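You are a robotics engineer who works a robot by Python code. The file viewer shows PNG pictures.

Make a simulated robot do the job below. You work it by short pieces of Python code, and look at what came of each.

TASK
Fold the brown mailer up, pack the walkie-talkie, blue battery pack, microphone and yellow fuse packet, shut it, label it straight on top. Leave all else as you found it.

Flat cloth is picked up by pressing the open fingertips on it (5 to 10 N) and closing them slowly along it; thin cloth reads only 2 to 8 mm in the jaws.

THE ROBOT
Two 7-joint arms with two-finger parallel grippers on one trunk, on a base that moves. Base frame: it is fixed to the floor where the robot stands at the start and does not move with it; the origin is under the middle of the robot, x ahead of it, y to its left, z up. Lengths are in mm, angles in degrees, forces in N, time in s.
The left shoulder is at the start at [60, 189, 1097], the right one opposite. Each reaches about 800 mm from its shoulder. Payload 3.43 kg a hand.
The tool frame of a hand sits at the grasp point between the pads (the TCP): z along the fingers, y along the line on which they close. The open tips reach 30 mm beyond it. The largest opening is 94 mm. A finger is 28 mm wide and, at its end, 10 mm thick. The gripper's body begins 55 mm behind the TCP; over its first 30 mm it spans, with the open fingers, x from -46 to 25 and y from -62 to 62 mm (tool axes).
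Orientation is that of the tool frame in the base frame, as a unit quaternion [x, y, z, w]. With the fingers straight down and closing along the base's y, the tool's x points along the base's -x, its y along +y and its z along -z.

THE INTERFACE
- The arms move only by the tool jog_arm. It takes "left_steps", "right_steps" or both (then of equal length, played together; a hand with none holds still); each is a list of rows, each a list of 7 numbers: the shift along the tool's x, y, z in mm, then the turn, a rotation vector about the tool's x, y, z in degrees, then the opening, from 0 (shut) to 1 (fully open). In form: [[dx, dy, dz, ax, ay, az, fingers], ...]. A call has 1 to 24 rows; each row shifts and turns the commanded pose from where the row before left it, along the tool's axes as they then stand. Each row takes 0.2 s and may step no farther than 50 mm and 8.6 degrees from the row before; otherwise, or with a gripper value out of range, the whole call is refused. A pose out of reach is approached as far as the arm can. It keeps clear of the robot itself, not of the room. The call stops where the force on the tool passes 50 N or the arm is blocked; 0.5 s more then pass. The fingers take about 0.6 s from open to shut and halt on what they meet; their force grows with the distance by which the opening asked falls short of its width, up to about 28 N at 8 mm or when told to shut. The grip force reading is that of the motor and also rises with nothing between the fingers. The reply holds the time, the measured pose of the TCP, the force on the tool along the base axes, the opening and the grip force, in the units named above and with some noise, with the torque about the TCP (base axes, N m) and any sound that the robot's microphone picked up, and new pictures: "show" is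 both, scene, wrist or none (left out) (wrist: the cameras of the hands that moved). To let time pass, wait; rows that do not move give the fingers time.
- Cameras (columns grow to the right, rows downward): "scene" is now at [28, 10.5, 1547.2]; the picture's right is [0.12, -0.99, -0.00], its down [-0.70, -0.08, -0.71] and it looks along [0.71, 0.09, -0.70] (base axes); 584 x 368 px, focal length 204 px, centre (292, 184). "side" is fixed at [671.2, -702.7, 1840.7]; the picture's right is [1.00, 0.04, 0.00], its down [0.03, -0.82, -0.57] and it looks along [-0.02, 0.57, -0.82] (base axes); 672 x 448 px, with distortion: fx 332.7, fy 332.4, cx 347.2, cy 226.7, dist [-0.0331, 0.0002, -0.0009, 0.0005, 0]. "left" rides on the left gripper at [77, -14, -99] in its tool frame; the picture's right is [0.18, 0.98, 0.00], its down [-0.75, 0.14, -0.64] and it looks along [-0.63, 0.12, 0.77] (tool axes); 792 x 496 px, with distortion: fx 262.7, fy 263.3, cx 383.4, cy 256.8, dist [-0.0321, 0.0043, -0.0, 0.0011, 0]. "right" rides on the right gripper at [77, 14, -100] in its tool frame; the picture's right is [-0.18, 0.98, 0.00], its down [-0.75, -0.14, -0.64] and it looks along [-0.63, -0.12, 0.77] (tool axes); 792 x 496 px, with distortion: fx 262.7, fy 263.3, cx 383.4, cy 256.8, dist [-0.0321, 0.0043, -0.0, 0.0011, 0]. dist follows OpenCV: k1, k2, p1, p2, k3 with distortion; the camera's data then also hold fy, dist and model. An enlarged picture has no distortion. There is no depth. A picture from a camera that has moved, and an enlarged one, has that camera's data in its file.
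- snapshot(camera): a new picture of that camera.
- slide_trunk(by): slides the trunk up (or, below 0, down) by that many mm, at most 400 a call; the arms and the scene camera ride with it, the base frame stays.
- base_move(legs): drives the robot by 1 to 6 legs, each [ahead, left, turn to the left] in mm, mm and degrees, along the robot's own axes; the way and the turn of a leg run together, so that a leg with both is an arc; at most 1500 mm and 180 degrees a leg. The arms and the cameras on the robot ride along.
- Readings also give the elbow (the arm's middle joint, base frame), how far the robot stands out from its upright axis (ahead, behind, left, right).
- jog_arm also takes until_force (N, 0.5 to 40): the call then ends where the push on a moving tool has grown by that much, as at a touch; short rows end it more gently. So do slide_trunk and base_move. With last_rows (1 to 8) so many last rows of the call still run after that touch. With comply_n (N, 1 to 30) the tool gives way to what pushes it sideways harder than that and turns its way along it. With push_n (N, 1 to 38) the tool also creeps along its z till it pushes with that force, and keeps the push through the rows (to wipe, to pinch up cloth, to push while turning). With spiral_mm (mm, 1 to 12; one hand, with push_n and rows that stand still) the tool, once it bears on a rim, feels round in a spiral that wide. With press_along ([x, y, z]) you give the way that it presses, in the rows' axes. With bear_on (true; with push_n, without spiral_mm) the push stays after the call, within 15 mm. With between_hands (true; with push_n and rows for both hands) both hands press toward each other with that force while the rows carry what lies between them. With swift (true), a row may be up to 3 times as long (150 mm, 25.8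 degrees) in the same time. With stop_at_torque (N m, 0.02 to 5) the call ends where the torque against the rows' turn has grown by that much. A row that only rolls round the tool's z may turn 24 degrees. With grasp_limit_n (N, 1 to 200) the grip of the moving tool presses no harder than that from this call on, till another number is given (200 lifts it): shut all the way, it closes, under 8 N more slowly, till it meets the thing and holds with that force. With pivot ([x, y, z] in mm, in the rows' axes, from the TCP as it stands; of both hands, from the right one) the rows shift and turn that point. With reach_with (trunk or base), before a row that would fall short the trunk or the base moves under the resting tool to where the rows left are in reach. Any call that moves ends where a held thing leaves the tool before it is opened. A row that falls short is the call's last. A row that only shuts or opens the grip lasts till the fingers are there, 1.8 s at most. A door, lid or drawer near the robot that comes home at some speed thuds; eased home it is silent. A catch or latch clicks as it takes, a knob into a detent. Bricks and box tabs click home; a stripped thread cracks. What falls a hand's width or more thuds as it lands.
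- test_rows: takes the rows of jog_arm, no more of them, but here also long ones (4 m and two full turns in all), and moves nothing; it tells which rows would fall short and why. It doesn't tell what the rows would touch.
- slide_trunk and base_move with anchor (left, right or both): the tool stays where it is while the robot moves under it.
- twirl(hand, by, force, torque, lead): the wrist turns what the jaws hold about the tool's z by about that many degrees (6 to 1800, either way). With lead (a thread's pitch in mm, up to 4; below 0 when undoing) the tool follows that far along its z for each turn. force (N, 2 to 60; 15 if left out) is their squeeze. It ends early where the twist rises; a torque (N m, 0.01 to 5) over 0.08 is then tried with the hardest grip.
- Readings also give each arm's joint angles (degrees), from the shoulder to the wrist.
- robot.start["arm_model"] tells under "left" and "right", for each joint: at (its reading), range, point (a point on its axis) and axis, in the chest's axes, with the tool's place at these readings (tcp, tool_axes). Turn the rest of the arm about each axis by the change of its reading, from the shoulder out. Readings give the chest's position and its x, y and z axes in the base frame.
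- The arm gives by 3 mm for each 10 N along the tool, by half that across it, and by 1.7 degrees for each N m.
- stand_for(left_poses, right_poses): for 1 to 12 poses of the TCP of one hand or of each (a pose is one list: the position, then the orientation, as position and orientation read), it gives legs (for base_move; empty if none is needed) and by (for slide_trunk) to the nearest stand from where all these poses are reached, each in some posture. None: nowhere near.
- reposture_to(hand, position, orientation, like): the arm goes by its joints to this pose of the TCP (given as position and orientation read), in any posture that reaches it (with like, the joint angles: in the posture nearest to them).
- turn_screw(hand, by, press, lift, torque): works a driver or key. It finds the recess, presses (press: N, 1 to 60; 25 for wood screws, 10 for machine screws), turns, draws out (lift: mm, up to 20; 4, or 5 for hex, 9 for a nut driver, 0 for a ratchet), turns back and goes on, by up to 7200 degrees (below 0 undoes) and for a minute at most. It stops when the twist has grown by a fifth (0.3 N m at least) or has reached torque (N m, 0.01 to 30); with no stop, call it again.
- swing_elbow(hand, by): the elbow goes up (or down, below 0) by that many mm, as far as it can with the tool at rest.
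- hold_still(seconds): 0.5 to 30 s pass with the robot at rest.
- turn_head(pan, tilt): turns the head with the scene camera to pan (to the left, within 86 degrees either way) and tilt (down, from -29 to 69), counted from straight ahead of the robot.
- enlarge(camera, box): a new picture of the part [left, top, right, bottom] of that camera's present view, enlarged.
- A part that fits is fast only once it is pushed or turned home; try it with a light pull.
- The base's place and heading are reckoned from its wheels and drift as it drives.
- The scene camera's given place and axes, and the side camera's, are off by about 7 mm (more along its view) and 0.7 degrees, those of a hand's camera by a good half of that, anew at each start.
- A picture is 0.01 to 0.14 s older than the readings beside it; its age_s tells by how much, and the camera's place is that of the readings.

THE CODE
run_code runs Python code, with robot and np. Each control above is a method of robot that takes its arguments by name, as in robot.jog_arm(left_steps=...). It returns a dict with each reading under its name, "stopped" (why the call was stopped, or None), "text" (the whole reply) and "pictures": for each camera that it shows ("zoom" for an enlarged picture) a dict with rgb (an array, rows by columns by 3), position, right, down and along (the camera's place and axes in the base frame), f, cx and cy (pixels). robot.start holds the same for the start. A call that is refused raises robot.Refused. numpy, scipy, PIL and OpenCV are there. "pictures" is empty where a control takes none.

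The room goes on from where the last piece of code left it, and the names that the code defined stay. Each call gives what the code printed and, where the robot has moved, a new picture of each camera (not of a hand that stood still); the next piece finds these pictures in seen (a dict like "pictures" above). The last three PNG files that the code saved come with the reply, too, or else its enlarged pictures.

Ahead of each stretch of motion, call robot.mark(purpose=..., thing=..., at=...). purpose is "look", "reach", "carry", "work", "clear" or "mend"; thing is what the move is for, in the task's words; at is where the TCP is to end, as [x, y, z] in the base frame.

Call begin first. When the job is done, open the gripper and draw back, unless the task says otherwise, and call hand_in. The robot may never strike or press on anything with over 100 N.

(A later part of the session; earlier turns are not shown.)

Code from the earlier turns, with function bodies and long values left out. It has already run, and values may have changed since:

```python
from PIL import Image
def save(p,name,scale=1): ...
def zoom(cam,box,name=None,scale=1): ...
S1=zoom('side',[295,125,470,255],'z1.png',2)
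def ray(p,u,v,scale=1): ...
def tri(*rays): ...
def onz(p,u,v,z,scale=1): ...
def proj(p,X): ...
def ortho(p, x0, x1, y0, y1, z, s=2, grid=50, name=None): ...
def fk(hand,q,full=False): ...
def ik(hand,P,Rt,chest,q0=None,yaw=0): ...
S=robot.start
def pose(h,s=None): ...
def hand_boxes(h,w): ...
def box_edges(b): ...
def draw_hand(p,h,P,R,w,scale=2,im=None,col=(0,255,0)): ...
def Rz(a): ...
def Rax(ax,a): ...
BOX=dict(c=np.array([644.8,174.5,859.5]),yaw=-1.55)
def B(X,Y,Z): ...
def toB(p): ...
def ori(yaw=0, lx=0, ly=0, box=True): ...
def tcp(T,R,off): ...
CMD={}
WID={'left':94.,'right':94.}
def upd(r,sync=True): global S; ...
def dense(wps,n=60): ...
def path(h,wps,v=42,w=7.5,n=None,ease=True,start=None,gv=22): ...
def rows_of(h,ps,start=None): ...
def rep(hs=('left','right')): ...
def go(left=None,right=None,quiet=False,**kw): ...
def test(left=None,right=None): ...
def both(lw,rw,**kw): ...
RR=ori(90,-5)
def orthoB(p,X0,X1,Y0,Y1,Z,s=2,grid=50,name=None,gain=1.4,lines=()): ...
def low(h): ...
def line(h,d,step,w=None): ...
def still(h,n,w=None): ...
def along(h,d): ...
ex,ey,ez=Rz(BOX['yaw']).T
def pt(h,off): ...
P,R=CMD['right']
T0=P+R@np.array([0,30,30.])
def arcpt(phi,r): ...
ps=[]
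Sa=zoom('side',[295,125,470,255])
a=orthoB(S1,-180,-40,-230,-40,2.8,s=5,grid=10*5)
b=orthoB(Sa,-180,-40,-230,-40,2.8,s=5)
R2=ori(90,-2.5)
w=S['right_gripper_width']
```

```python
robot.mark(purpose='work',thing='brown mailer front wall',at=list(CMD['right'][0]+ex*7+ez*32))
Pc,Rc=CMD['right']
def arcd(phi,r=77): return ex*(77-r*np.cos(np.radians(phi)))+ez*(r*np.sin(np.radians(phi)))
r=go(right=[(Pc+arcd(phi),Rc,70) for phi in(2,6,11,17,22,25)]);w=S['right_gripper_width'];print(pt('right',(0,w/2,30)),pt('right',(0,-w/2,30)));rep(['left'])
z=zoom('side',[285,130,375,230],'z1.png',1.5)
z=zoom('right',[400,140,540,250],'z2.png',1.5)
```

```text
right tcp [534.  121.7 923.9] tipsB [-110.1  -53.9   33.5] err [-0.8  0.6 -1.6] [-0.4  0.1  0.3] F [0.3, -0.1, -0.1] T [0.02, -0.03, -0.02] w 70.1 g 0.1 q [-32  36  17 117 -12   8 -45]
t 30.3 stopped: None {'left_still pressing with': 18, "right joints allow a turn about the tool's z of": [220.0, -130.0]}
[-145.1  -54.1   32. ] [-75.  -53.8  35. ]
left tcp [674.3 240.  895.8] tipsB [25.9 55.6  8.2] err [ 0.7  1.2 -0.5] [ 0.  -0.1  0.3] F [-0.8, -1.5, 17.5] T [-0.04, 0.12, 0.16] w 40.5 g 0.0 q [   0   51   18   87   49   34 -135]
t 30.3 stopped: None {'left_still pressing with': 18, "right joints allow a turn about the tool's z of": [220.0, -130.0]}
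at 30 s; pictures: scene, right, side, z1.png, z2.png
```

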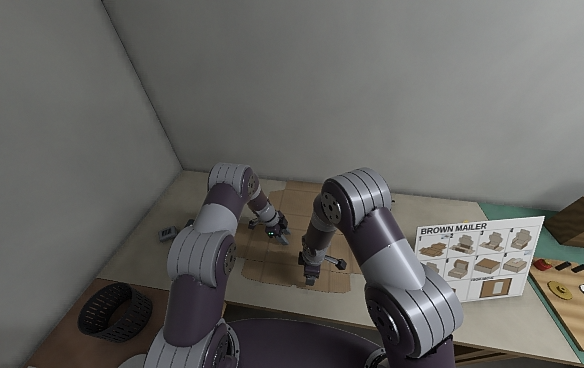

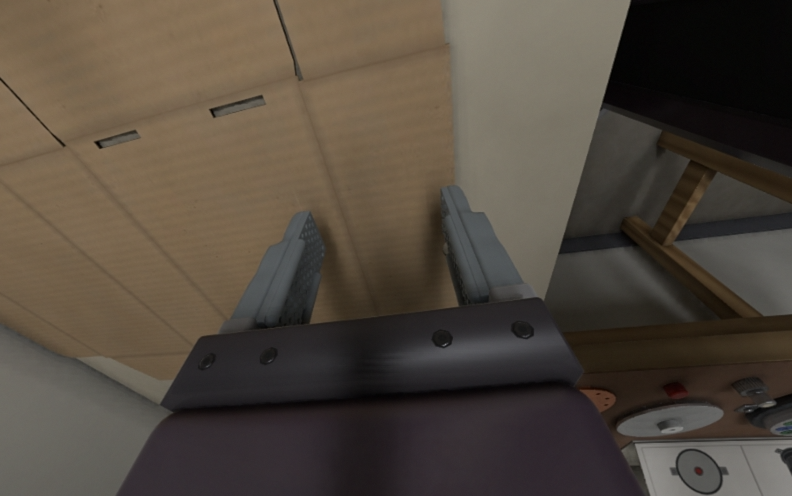

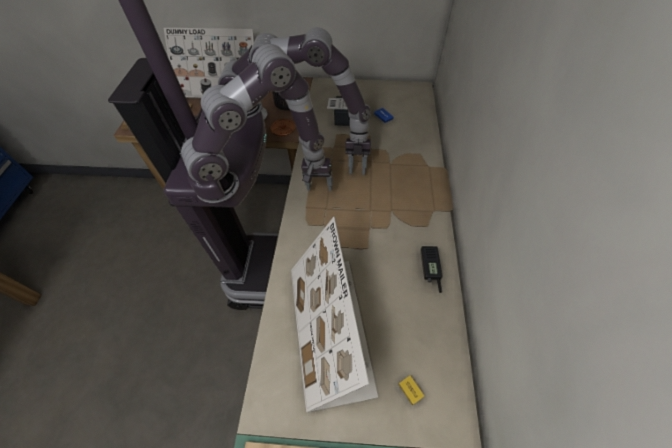

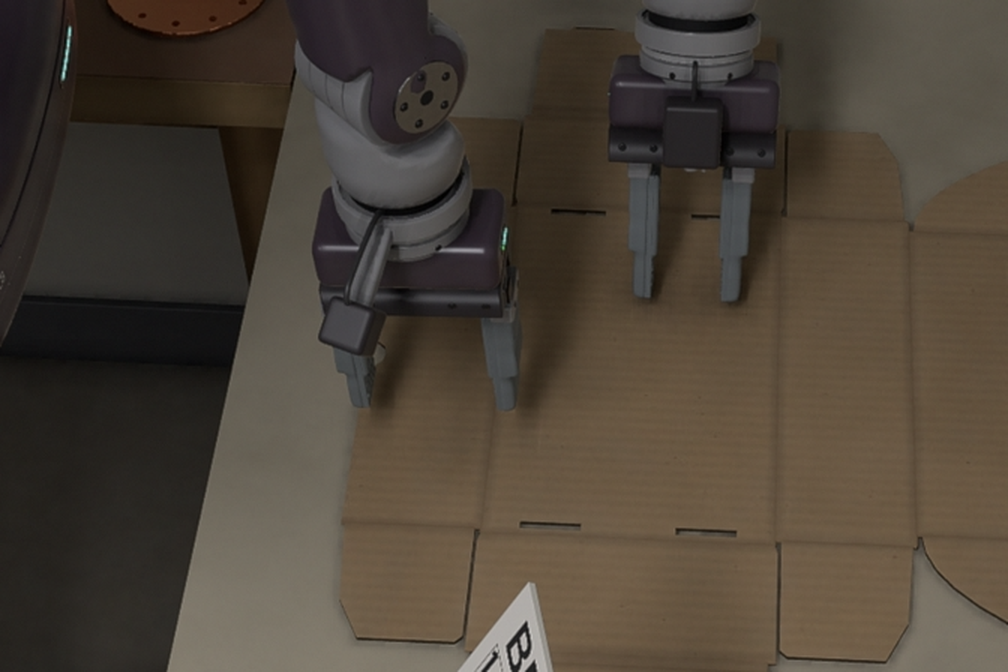

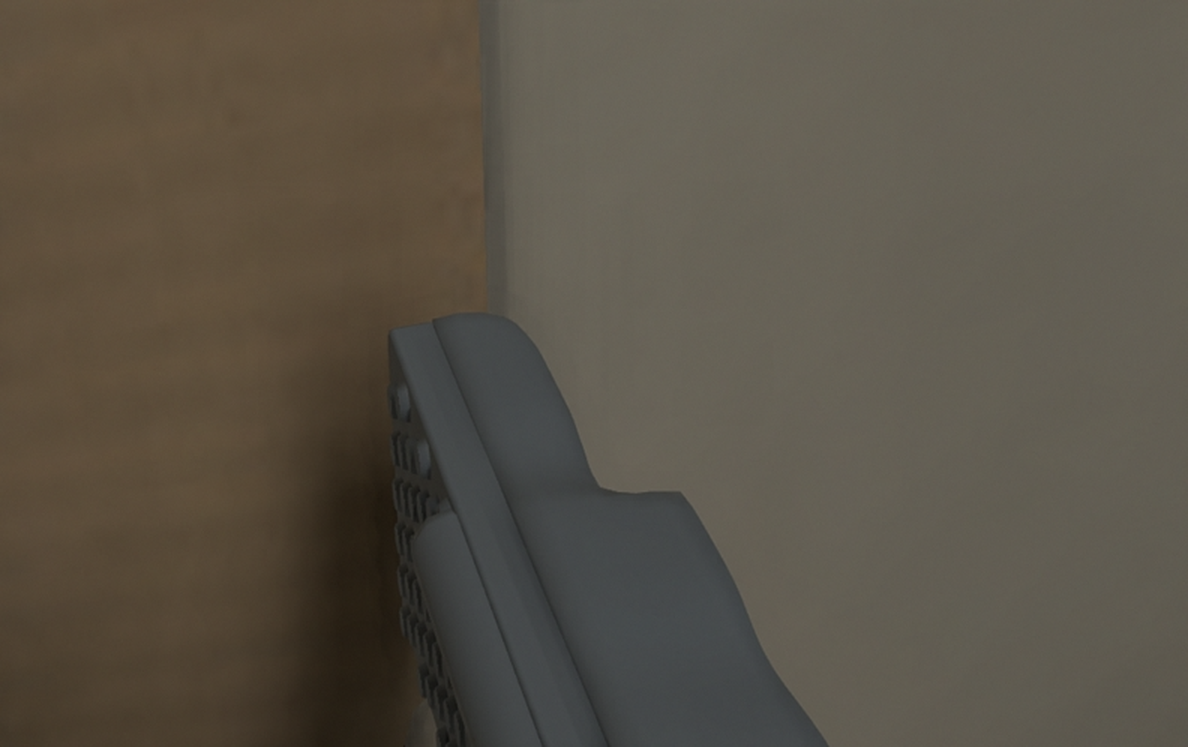

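```python
upd(S)
print('chest front',onz(seen['scene'],290,319,S['chest position'][2]-105)-np.array(S['chest position']))
for dx in(0,40,80):
  for th in(30,40):
    for Y in(-55,-95):
        R=ori(90,-th);T=B(-146+dx,Y,-16)
        print(dx,th,Y,ik('right',tcp(T,R,(0,25,30)),R,np.array(S['chest position']),S['right_joint angles']),end=' ')
        test(right=path('right',[(tcp(T,R,(0,25,30)),R,50)]))
print(onz(seen['side'],292,165,860.4),onz(seen['side'],266,300,860.4))
orthoB(seen['side'],-320,420,-420,420,0,s=1.3,name='z1.png');
```

```text
chest front [ 143.5   29.5 -105. ]
0 30 -55 (array([-48.6,  44.8,  25.6, 126. ,  34.8, -42.2, -71.2]), 0.0003648082939678889) every row is in reach
0 30 -95 (array([-41.3,  41.7,  32.5, 127.3,  27.3, -47.8, -70.3]), 0.00031086883129567315) every row is in reach
0 40 -55 (array([-56.3,  47.5,  30.2, 124.7,  41.8, -54.6, -66.8]), 0.0003734080132010549) right hand would fall short: row 6, 7 (row 6: the arm would meet the robot's body; short by 5.0 mm and 3.0 degrees; the last pose is in reach with the trunk moved by -100.0 mm; with reach_with the robot looks for a place from which the rows are in reach)
0 40 -95 (array([-49.3,  44.6,  38.1, 125.5,  34.7, -61. , -65.2]), 0.0003569603171424476) right hand would fall short: row 6, 7 (row 6: the arm would meet the robot's body; short by 6.0 mm and 3.0 degrees; the last pose is in reach with the trunk moved by -100.0 mm; with reach_with the robot looks for a place from which the rows are in reach)
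40 30 -55 (array([-41.8,  46.2,  22.3, 122.5,  33.3, -38.6, -77.9]), 0.0003962483120646613) every row is in reach
40 30 -95 (array([-34.6,  43.1,  28.2, 124. ,  25.5, -43.2, -76.8]), 0.00031126767112351245) every row is in reach
40 40 -55 (array([-47.9,  47.8,  27.9, 121.7,  37.9, -52.6, -73.5]), 0.0003607418913502509) every row is in reach
40 40 -95 (array([-40.6,  44.9,  34.6, 122.9,  30.5, -58.1, -72.5]), 0.0003345715238345179) every row is in reach
80 30 -55 (array([ -36.3,    2.8,   94. ,   62.9, -102.5,   18.3,   47.2]), 0.0026480493415389893) every row is in reach
80 30 -95 (array([ -29.5,   -0.2,   94. ,   69.8, -122.8,   17.8,   61.7]), 0.0031172318179273307) every row is in reach
80 40 -55 (array([-41.2,  48.9,  24.8, 118.1,  35.2, -49.2, -79.4]), 0.00036625062630853063) every row is in reach
80 40 -95 (array([-34. ,  46. ,  30.5, 119.6,  27.6, -53.7, -78.5]), 0.00032303367957029855) every row is in reach
[406.  276.  860.4] [ 402.6 -312.6  860.4]
at 30 s; pictures: scene, side, z1.png
```

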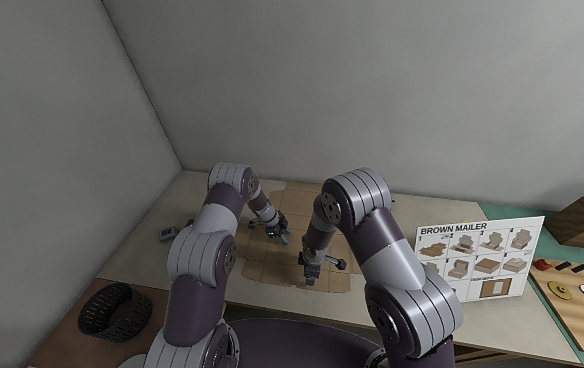

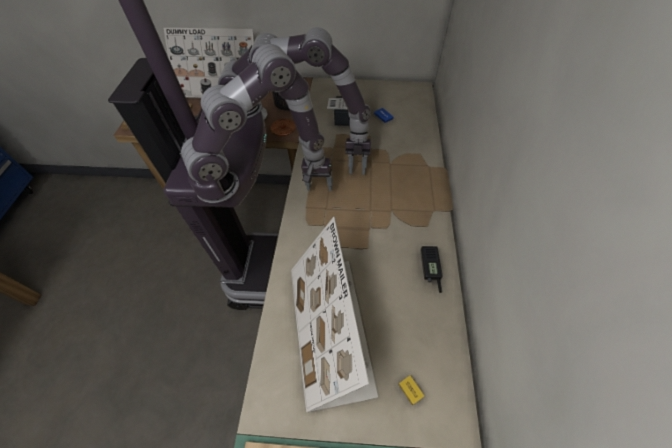

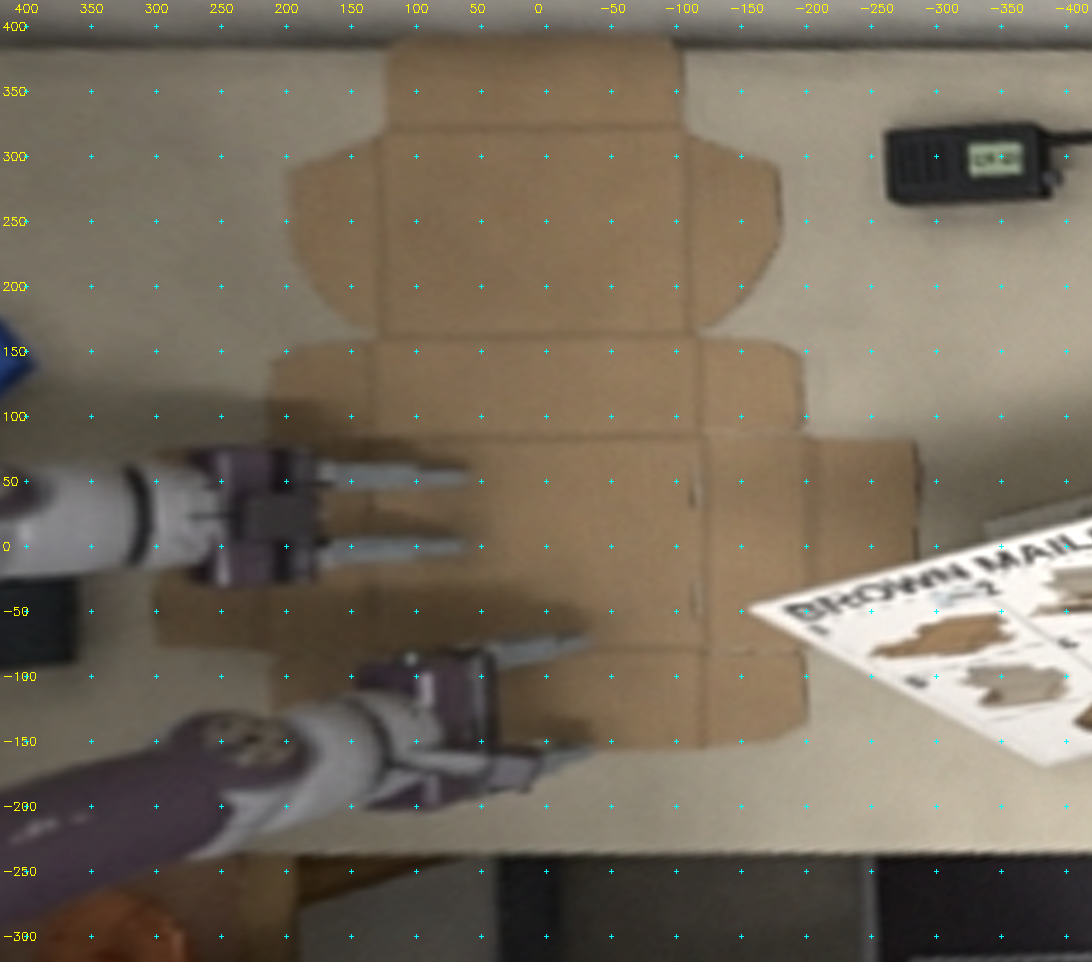

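```python
robot.mark(purpose='carry',thing='brown mailer',at=list(CMD['left'][0]+[-185,-20,0]))
upd(robot.base_move(legs=[[-186,-22,0]]));rep();print(S['robot x, y, heading'],S['chest position'])
orthoB(robot.snapshot(camera='side')['pictures']['side'],-420,320,-420,420,2.8,s=1.3,name='z1.png');
orthoB(robot.snapshot(camera='right')['pictures']['right'],-400,-50,-260,100,2.8,s=2.5,name='z2.png');
```

```text
left tcp [651.1 237.7 899.1] tipsB [ 3.1 52.8 11.5] err [0. 0. 0.] [0. 0. 0.] F [-0.3, 0.0, -0.6] T [0.01, 0.02, 0.01] w 37.1 g 0.0 q [   0   52   18   86   48   34 -134]
right tcp [501.9 118.  925.4] tipsB [-142.   -58.5   35. ] err [0. 0. 0.] [0. 0. 0.] F [-0.6, 0.0, 0.0] T [0.0, 0.03, 0.02] w 70.1 g 0.1 q [-32  36  17 117 -12   8 -45]
t 32.3 stopped: stopped in leg 1: the force on the tool passed its limit at 67 N (the readings are from after the stop); the commanded pose is now the measured one {'stops so far': '1, the hardest at 67 N', 'stopped in leg 1': 'the force on the tool passed its limit at 67 N (the readings are from after the stop); the commanded pose is now the measured one'}
[158.6, 135.3, 0.0] [160.9, 137.0, 1194.8]
at 32 s; hardest force stop 67 N; pictures: scene, right, left, side, z1.png, z2.png
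```

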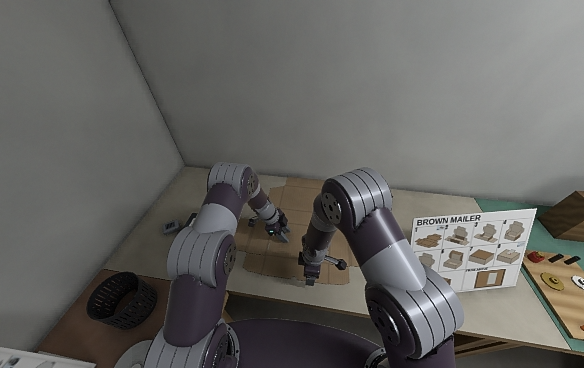

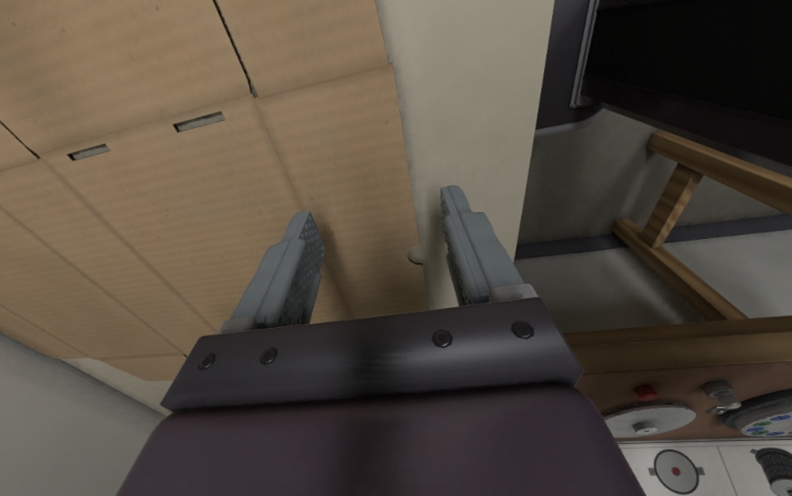

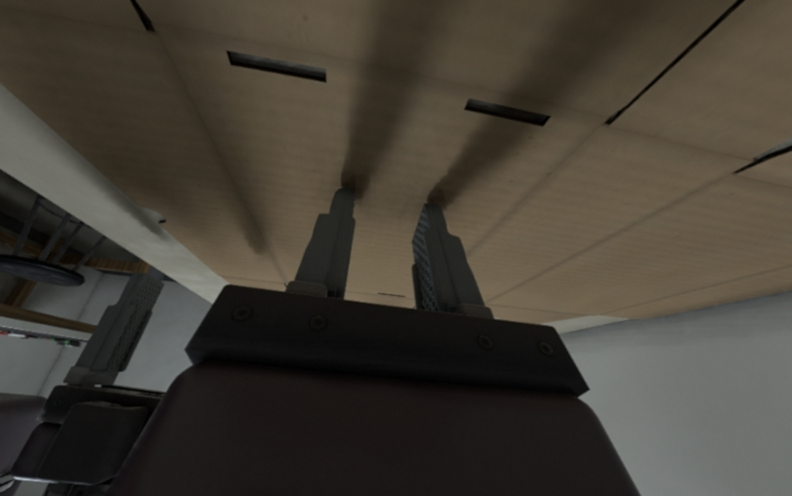

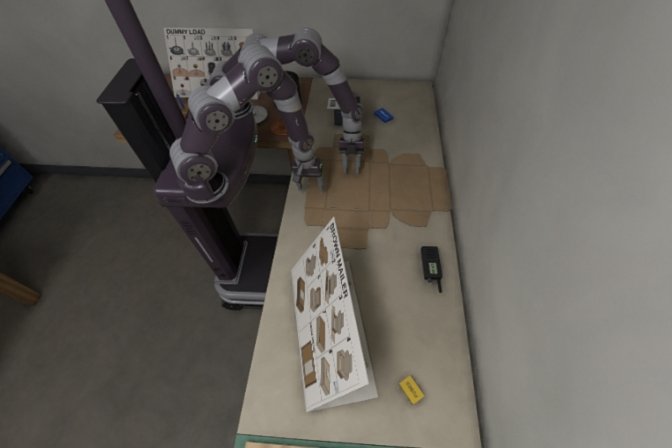

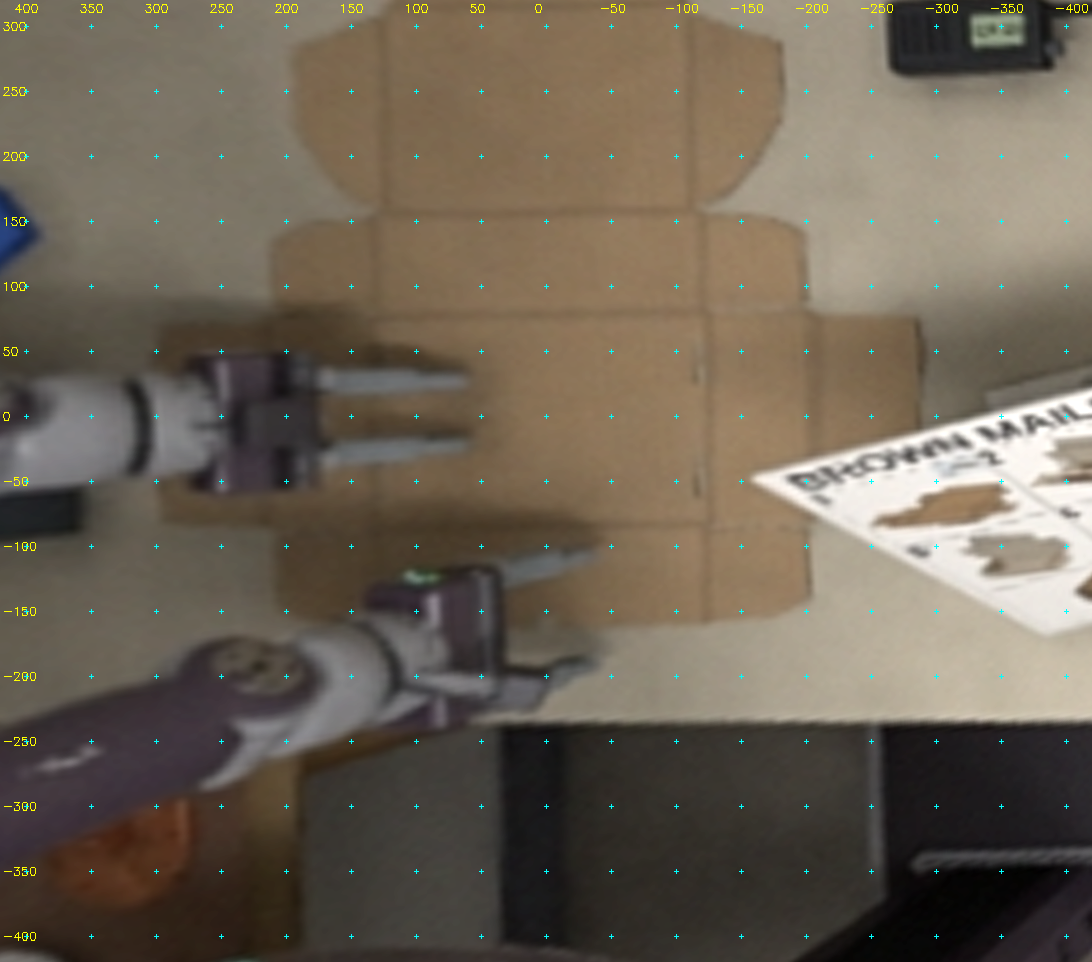

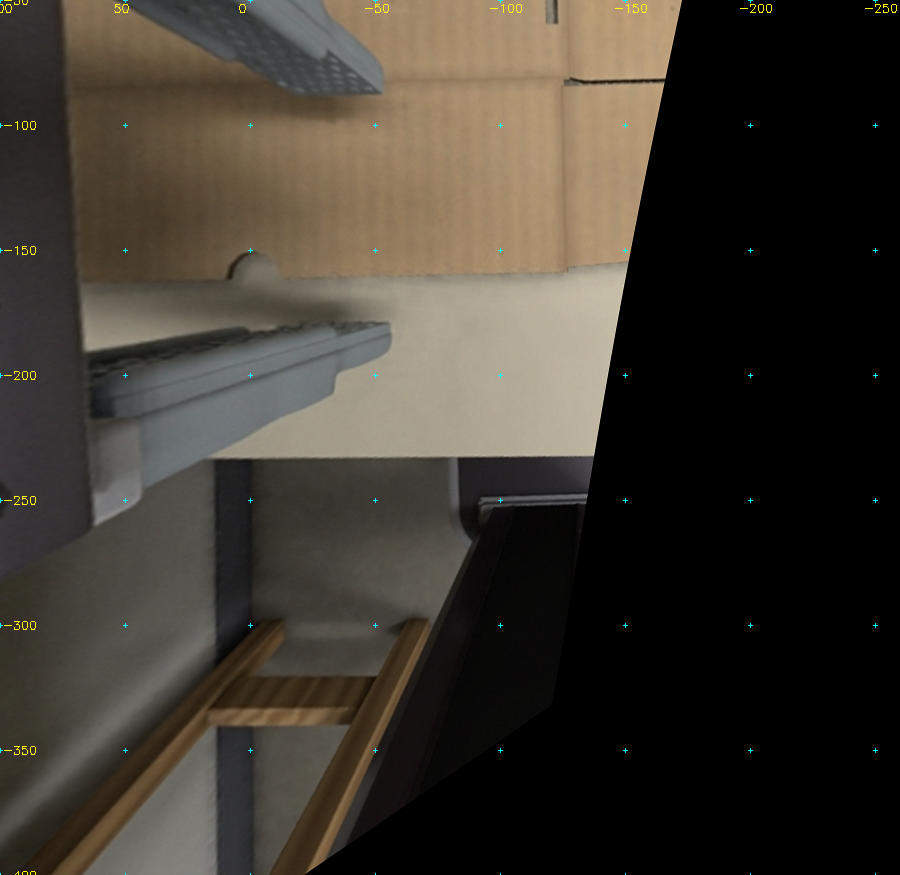

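```python
WID['left']=37
RLh=ori(-90,3);RRh=ori(90,3)
tl=tcp(B(90,248,6),RLh,(0,47,30));tr=tcp(B(92,-248,6),RRh,(0,-47,30))
robot.mark(purpose='mend',thing='brown mailer',at=list(tl))
pl=both([(CMD['left'][0]+[5,25,30],ori(-90,0,20),45),(tl+[-5,-25,28],ori(-90,3,3),88),(tl,RLh,94)],[(CMD['right'][0]+[10,-10,15],CMD['right'][1],72),(tr+[-20,20,32],RRh,90),(tr,RRh,94)],v=36)
test(**pl)
go(**pl,grasp_limit_n=200);print(pt('left',(0,47,30)),pt('right',(0,-47,30)),low('left'),low('right'))
```

```text
every row is in reach
left tcp [697.6 417.9 897.6] tipsB [ 42.5 246.7   7.2] err [-0.5 -1.2 -1.2] [-0.1  0.2 -0.1] F [-0.3, 0.0, 0.5] T [-0.02, 0.02, -0.02] w 92.4 g 0.0 q [  11   62    8   72   -1   42 -102]
right tcp [685.8 -76.  898.2] tipsB [  44.1 -247.3    7.8] err [-0.9  0.7 -0.6] [-0.   0.1  0. ] F [0.2, 0.5, 0.6] T [0.0, -0.01, 0.0] w 94.0 g 0.1 q [  3  60   4  82   0  36 -91]
t 35.3 stopped: None {"left joints allow a turn about the tool's z of": [70.0, -270.0], "right joints allow a turn about the tool's z of": [260.0, -80.0], 'stops so far': '1, the hardest at 67 N'}
[ 89.5 246.5   4.7] [  91.1 -247.3    5.3] 864.5163153754856 865.170190765092
at 35 s; pictures: scene, right, left, side
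```

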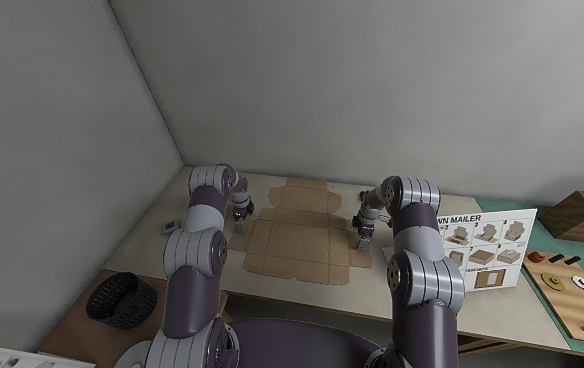

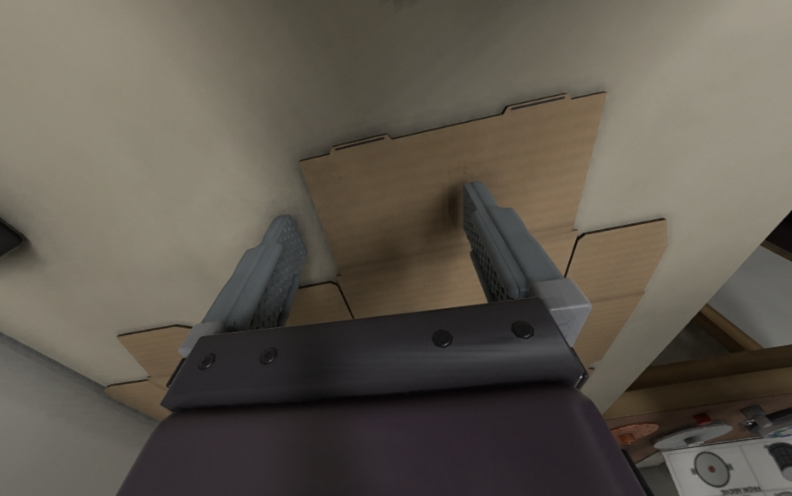

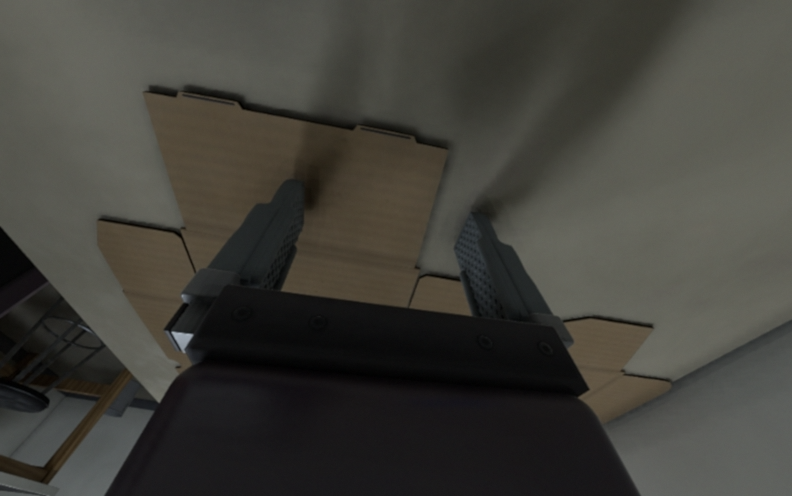

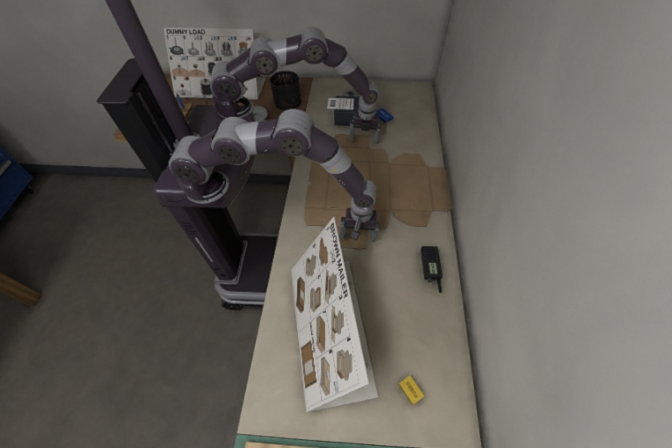

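```python
robot.mark(purpose='carry',thing='brown mailer',at=list(CMD['left'][0]-ex*194))
go(left=line('left',[0,0,-3.6]-ex*4,2.7),right=line('right',[0,0,-4.2]-ex*5,3.3),quiet=True);print(low('left'),low('right'),S['left_contact_force'],S['right_contact_force'])
def seg(h,d,n):
    P,R=CMD[h];return [(P+np.array(d)*(i+1)/n,R,WID[h]) for i in range(n)]
go(left=seg('left',-ex*60,9),right=seg('right',-ex*60,9),push_n=2);print(pt('left',(0,47,30)),pt('right',(0,-47,30)),low('left'),low('right'))
```

```text
860.6775975343337 862.2701907650919 [-0.3, 0.0, 0.2] [-0.2, -0.3, 0.1]
left tcp [633.6 421.1 892.4] tipsB [-21.4 248.2   2. ] err [0. 0. 0.] [0. 0. 0.] F [0.7, 0.5, 0.6] T [0.02, -0.1, 0.03] w 92.4 g 0.3 q [  13   51   15   88   -1   29 -103]
right tcp [622.  -75.6 892.3] tipsB [ -19.4 -248.7    1.9] err [0. 0. 0.] [0. 0. 0.] F [1.6, 0.0, 2.7] T [-0.02, -0.19, -0.04] w 94.0 g 0.1 q [  4  51  11  97   0  23 -92]
t 38.5 stopped: None {"left joints allow a turn about the tool's z of": [70.0, -270.0], "right joints allow a turn about the tool's z of": [260.0, -80.0], 'stops so far': '1, the hardest at 67 N'}
[ 25.5 248.1  -0.4] [  27.5 -248.6   -0.3] 859.5695406308156 859.6469544834342
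at 38 s; pictures: scene, right, left, side
```

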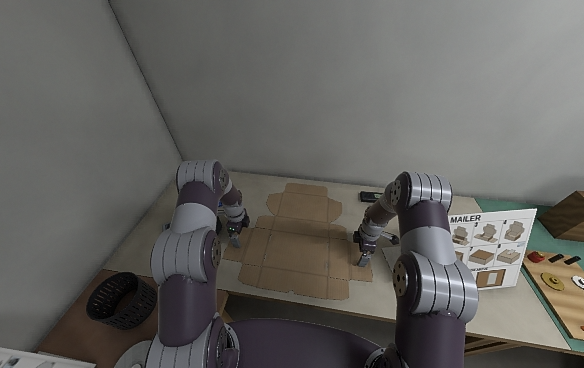

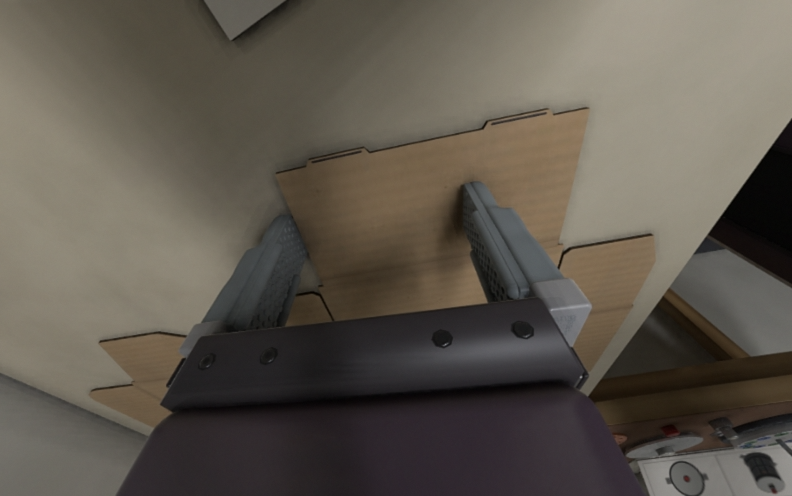

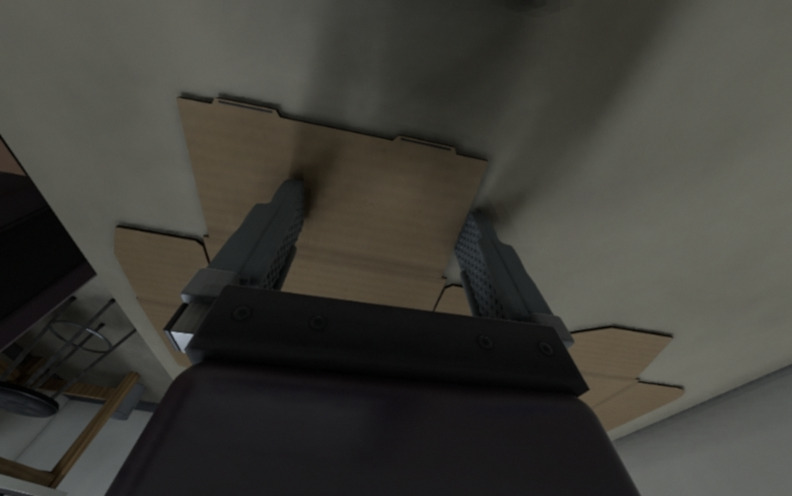

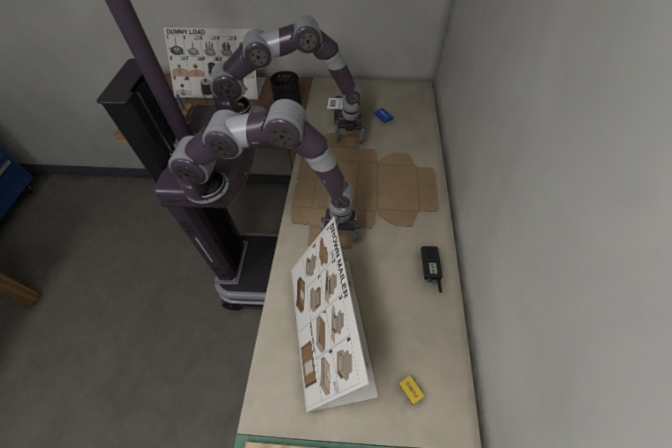

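```python
go(left=seg('left',-ex*126,16),right=seg('right',-ex*128,16),push_n=2);print(pt('left',(0,47,30)),pt('right',(0,-47,30)),low('left'),low('right'))
Sa=zoom('side',[250,115,440,260])
orthoB(Sa,-400,250,-380,400,2.8,s=1.5,name='z1.png');
```

```text
left tcp [508.2 425.6 891.6] tipsB [-146.8  249.3    1.2] err [0. 0. 0.] [0. 0. 0.] F [1.1, -0.9, 2.3] T [-0.04, -0.18, -0.06] w 92.7 g 0.9 q [  18   36   27  111   -6    8 -104]
right tcp [492.2 -71.8 892.3] tipsB [-149.3 -248.4    1.9] err [0. 0. 0.] [0. 0. 0.] F [0.4, 0.1, 2.0] T [-0.04, -0.15, 0.03] w 94.0 g 0.0 q [  4  37  23 120  -4   2 -88]
t 42.1 stopped: None {"left joints allow a turn about the tool's z of": [70.0, -280.0], "right joints allow a turn about the tool's z of": [360.0, -240.0], 'stops so far': '1, the hardest at 67 N'}
[-99.9 249.1  -1.1] [-102.3 -248.3   -0.3] 858.8392894729215 859.6469544834342
at 42 s; pictures: scene, right, left, side, z1.png
```

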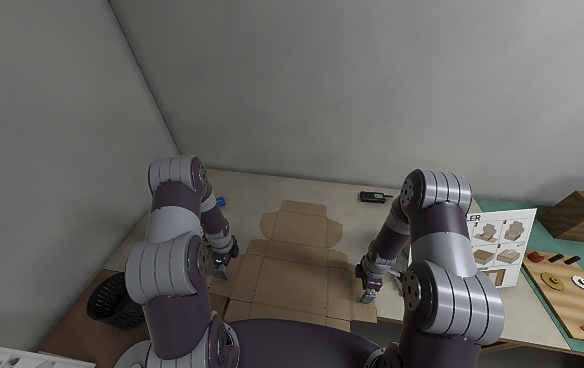

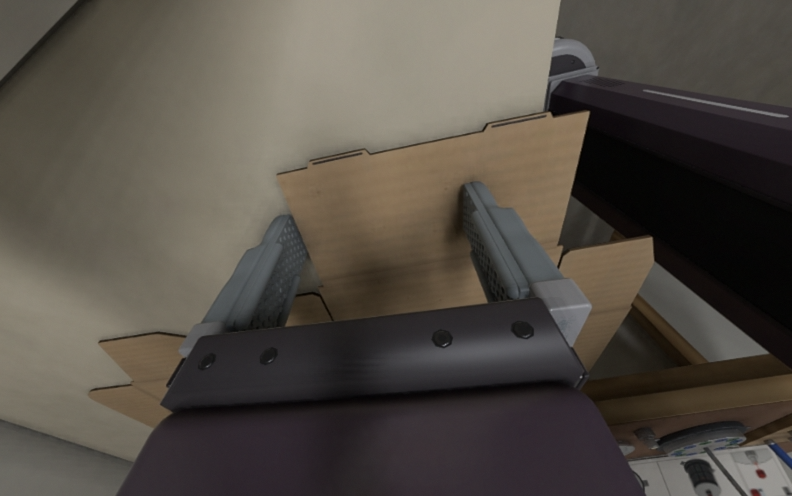

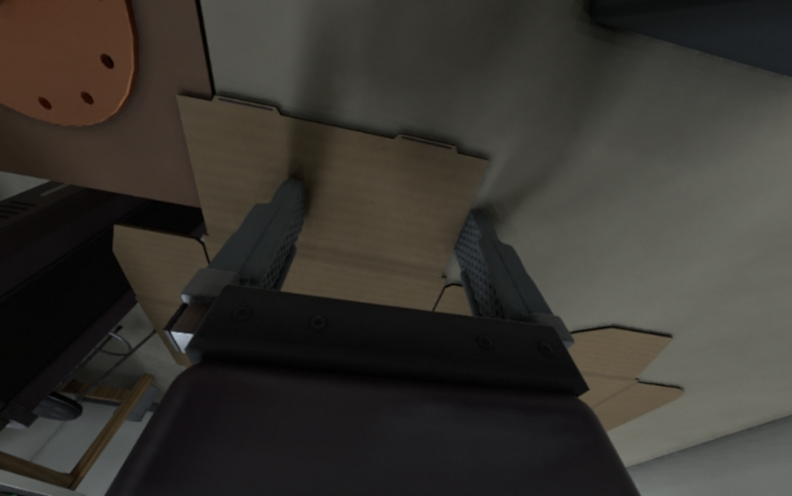

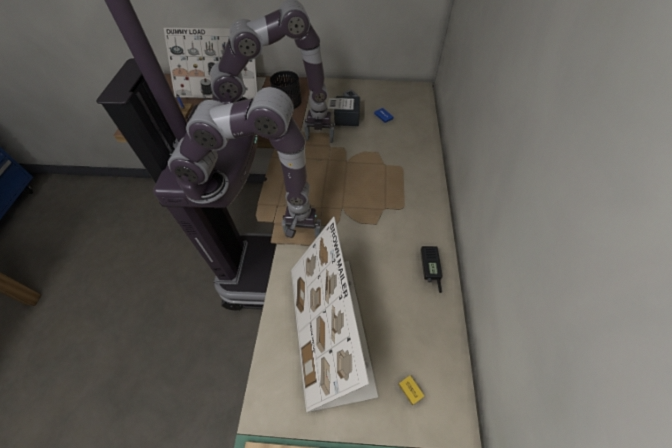

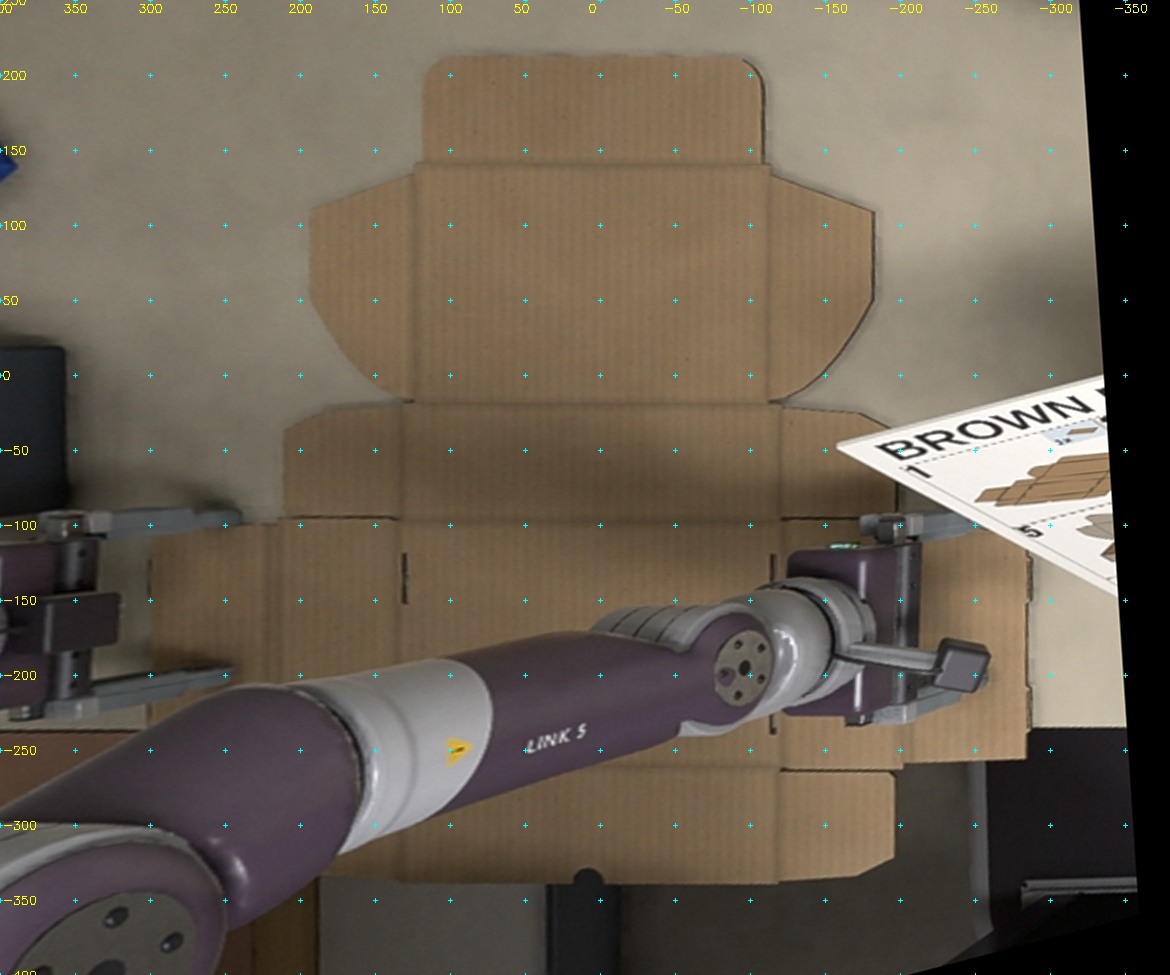

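```python
BOX['c']=B(-179.5,0.5,0);BOX['c'][2]=859.8
D=np.array([-168,0,0.])
RL=ori(-90,0,25);RR=ori(90,-33)
PL=tcp(B(28,55,55),RL,(0,0,30));PR=tcp(B(-175,-55,45),RR,(0,30,30))
robot.mark(purpose='reach',thing='brown mailer front wall',at=list(PR))
pl=both([(CMD['left'][0]+[6,0,14],CMD['left'][1],90),(CMD['left'][0]+[35,-30,45],ori(-90,2,5),80),(PL-D,RL,40)],[(CMD['right'][0]+[6,0,14],CMD['right'][1],90),(CMD['right'][0]+[10,45,50],ori(90,-5),85),(PR-D,RR,60)],v=36)
test(**pl);go(**pl)
upd(robot.base_move(legs=[[-168,0,0]]));rep();print(S['robot x, y, heading'])
orthoB(robot.snapshot(camera='left')['pictures']['left'],-200,220,-220,200,2.8,s=2,name='z1.png');
orthoB(robot.snapshot(camera='right')['pictures']['right'],-200,220,-220,200,2.8,s=2,name='z2.png');
```

```text
every row is in reach
left tcp [665.7 244.5 942.4] tipsB [196.3  59.4  55.4] err [ 0.6 -0.2  0.4] [ 0.1  0.4 -0. ] F [0.5, 0.1, -0.4] T [0.05, 0.01, 0.0] w 39.8 g 0.1 q [   0   48   15   85   40   41 -125]
right tcp [469.3 126.2 947.1] tipsB [ 19.5 -51.7  62. ] err [ 1.6 -1.1  0.8] [-0.2  0.5 -0.2] F [0.5, -1.2, 0.3] T [-0.02, 0.0, 0.01] w 60.2 g 0.0 q [-53  21  39 124  50 -35 -85]
t 45.0 stopped: None {"left joints allow a turn about the tool's z of": [50.0, -300.0], "right joints allow a turn about the tool's z of": [110.0, -270.0], 'stops so far': '1, the hardest at 67 N'}
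left tcp [500.7 241.8 942.6] tipsB [31.3 52.2 55.6] err [0. 0. 0.] [0. 0. 0.] F [0.2, 0.7, 0.3] T [0.01, 0.07, 0.0] w 39.8 g 0.0 q [   0   48   15   85   40   41 -125]
right tcp [304.5 126.7 946.8] tipsB [-145.2  -55.6   61.7] err [0. 0. 0.] [0. 0. 0.] F [0.3, 0.6, 0.2] T [-0.04, -0.03, 0.02] w 60.2 g 0.2 q [-53  21  39 124  50 -35 -85]
t 47.1 stopped: None {'stops so far': '1, the hardest at 67 N'}
[-6.8, 135.1, -0.2]
at 47 s; pictures: scene, right, left, side, z1.png, z2.png
```

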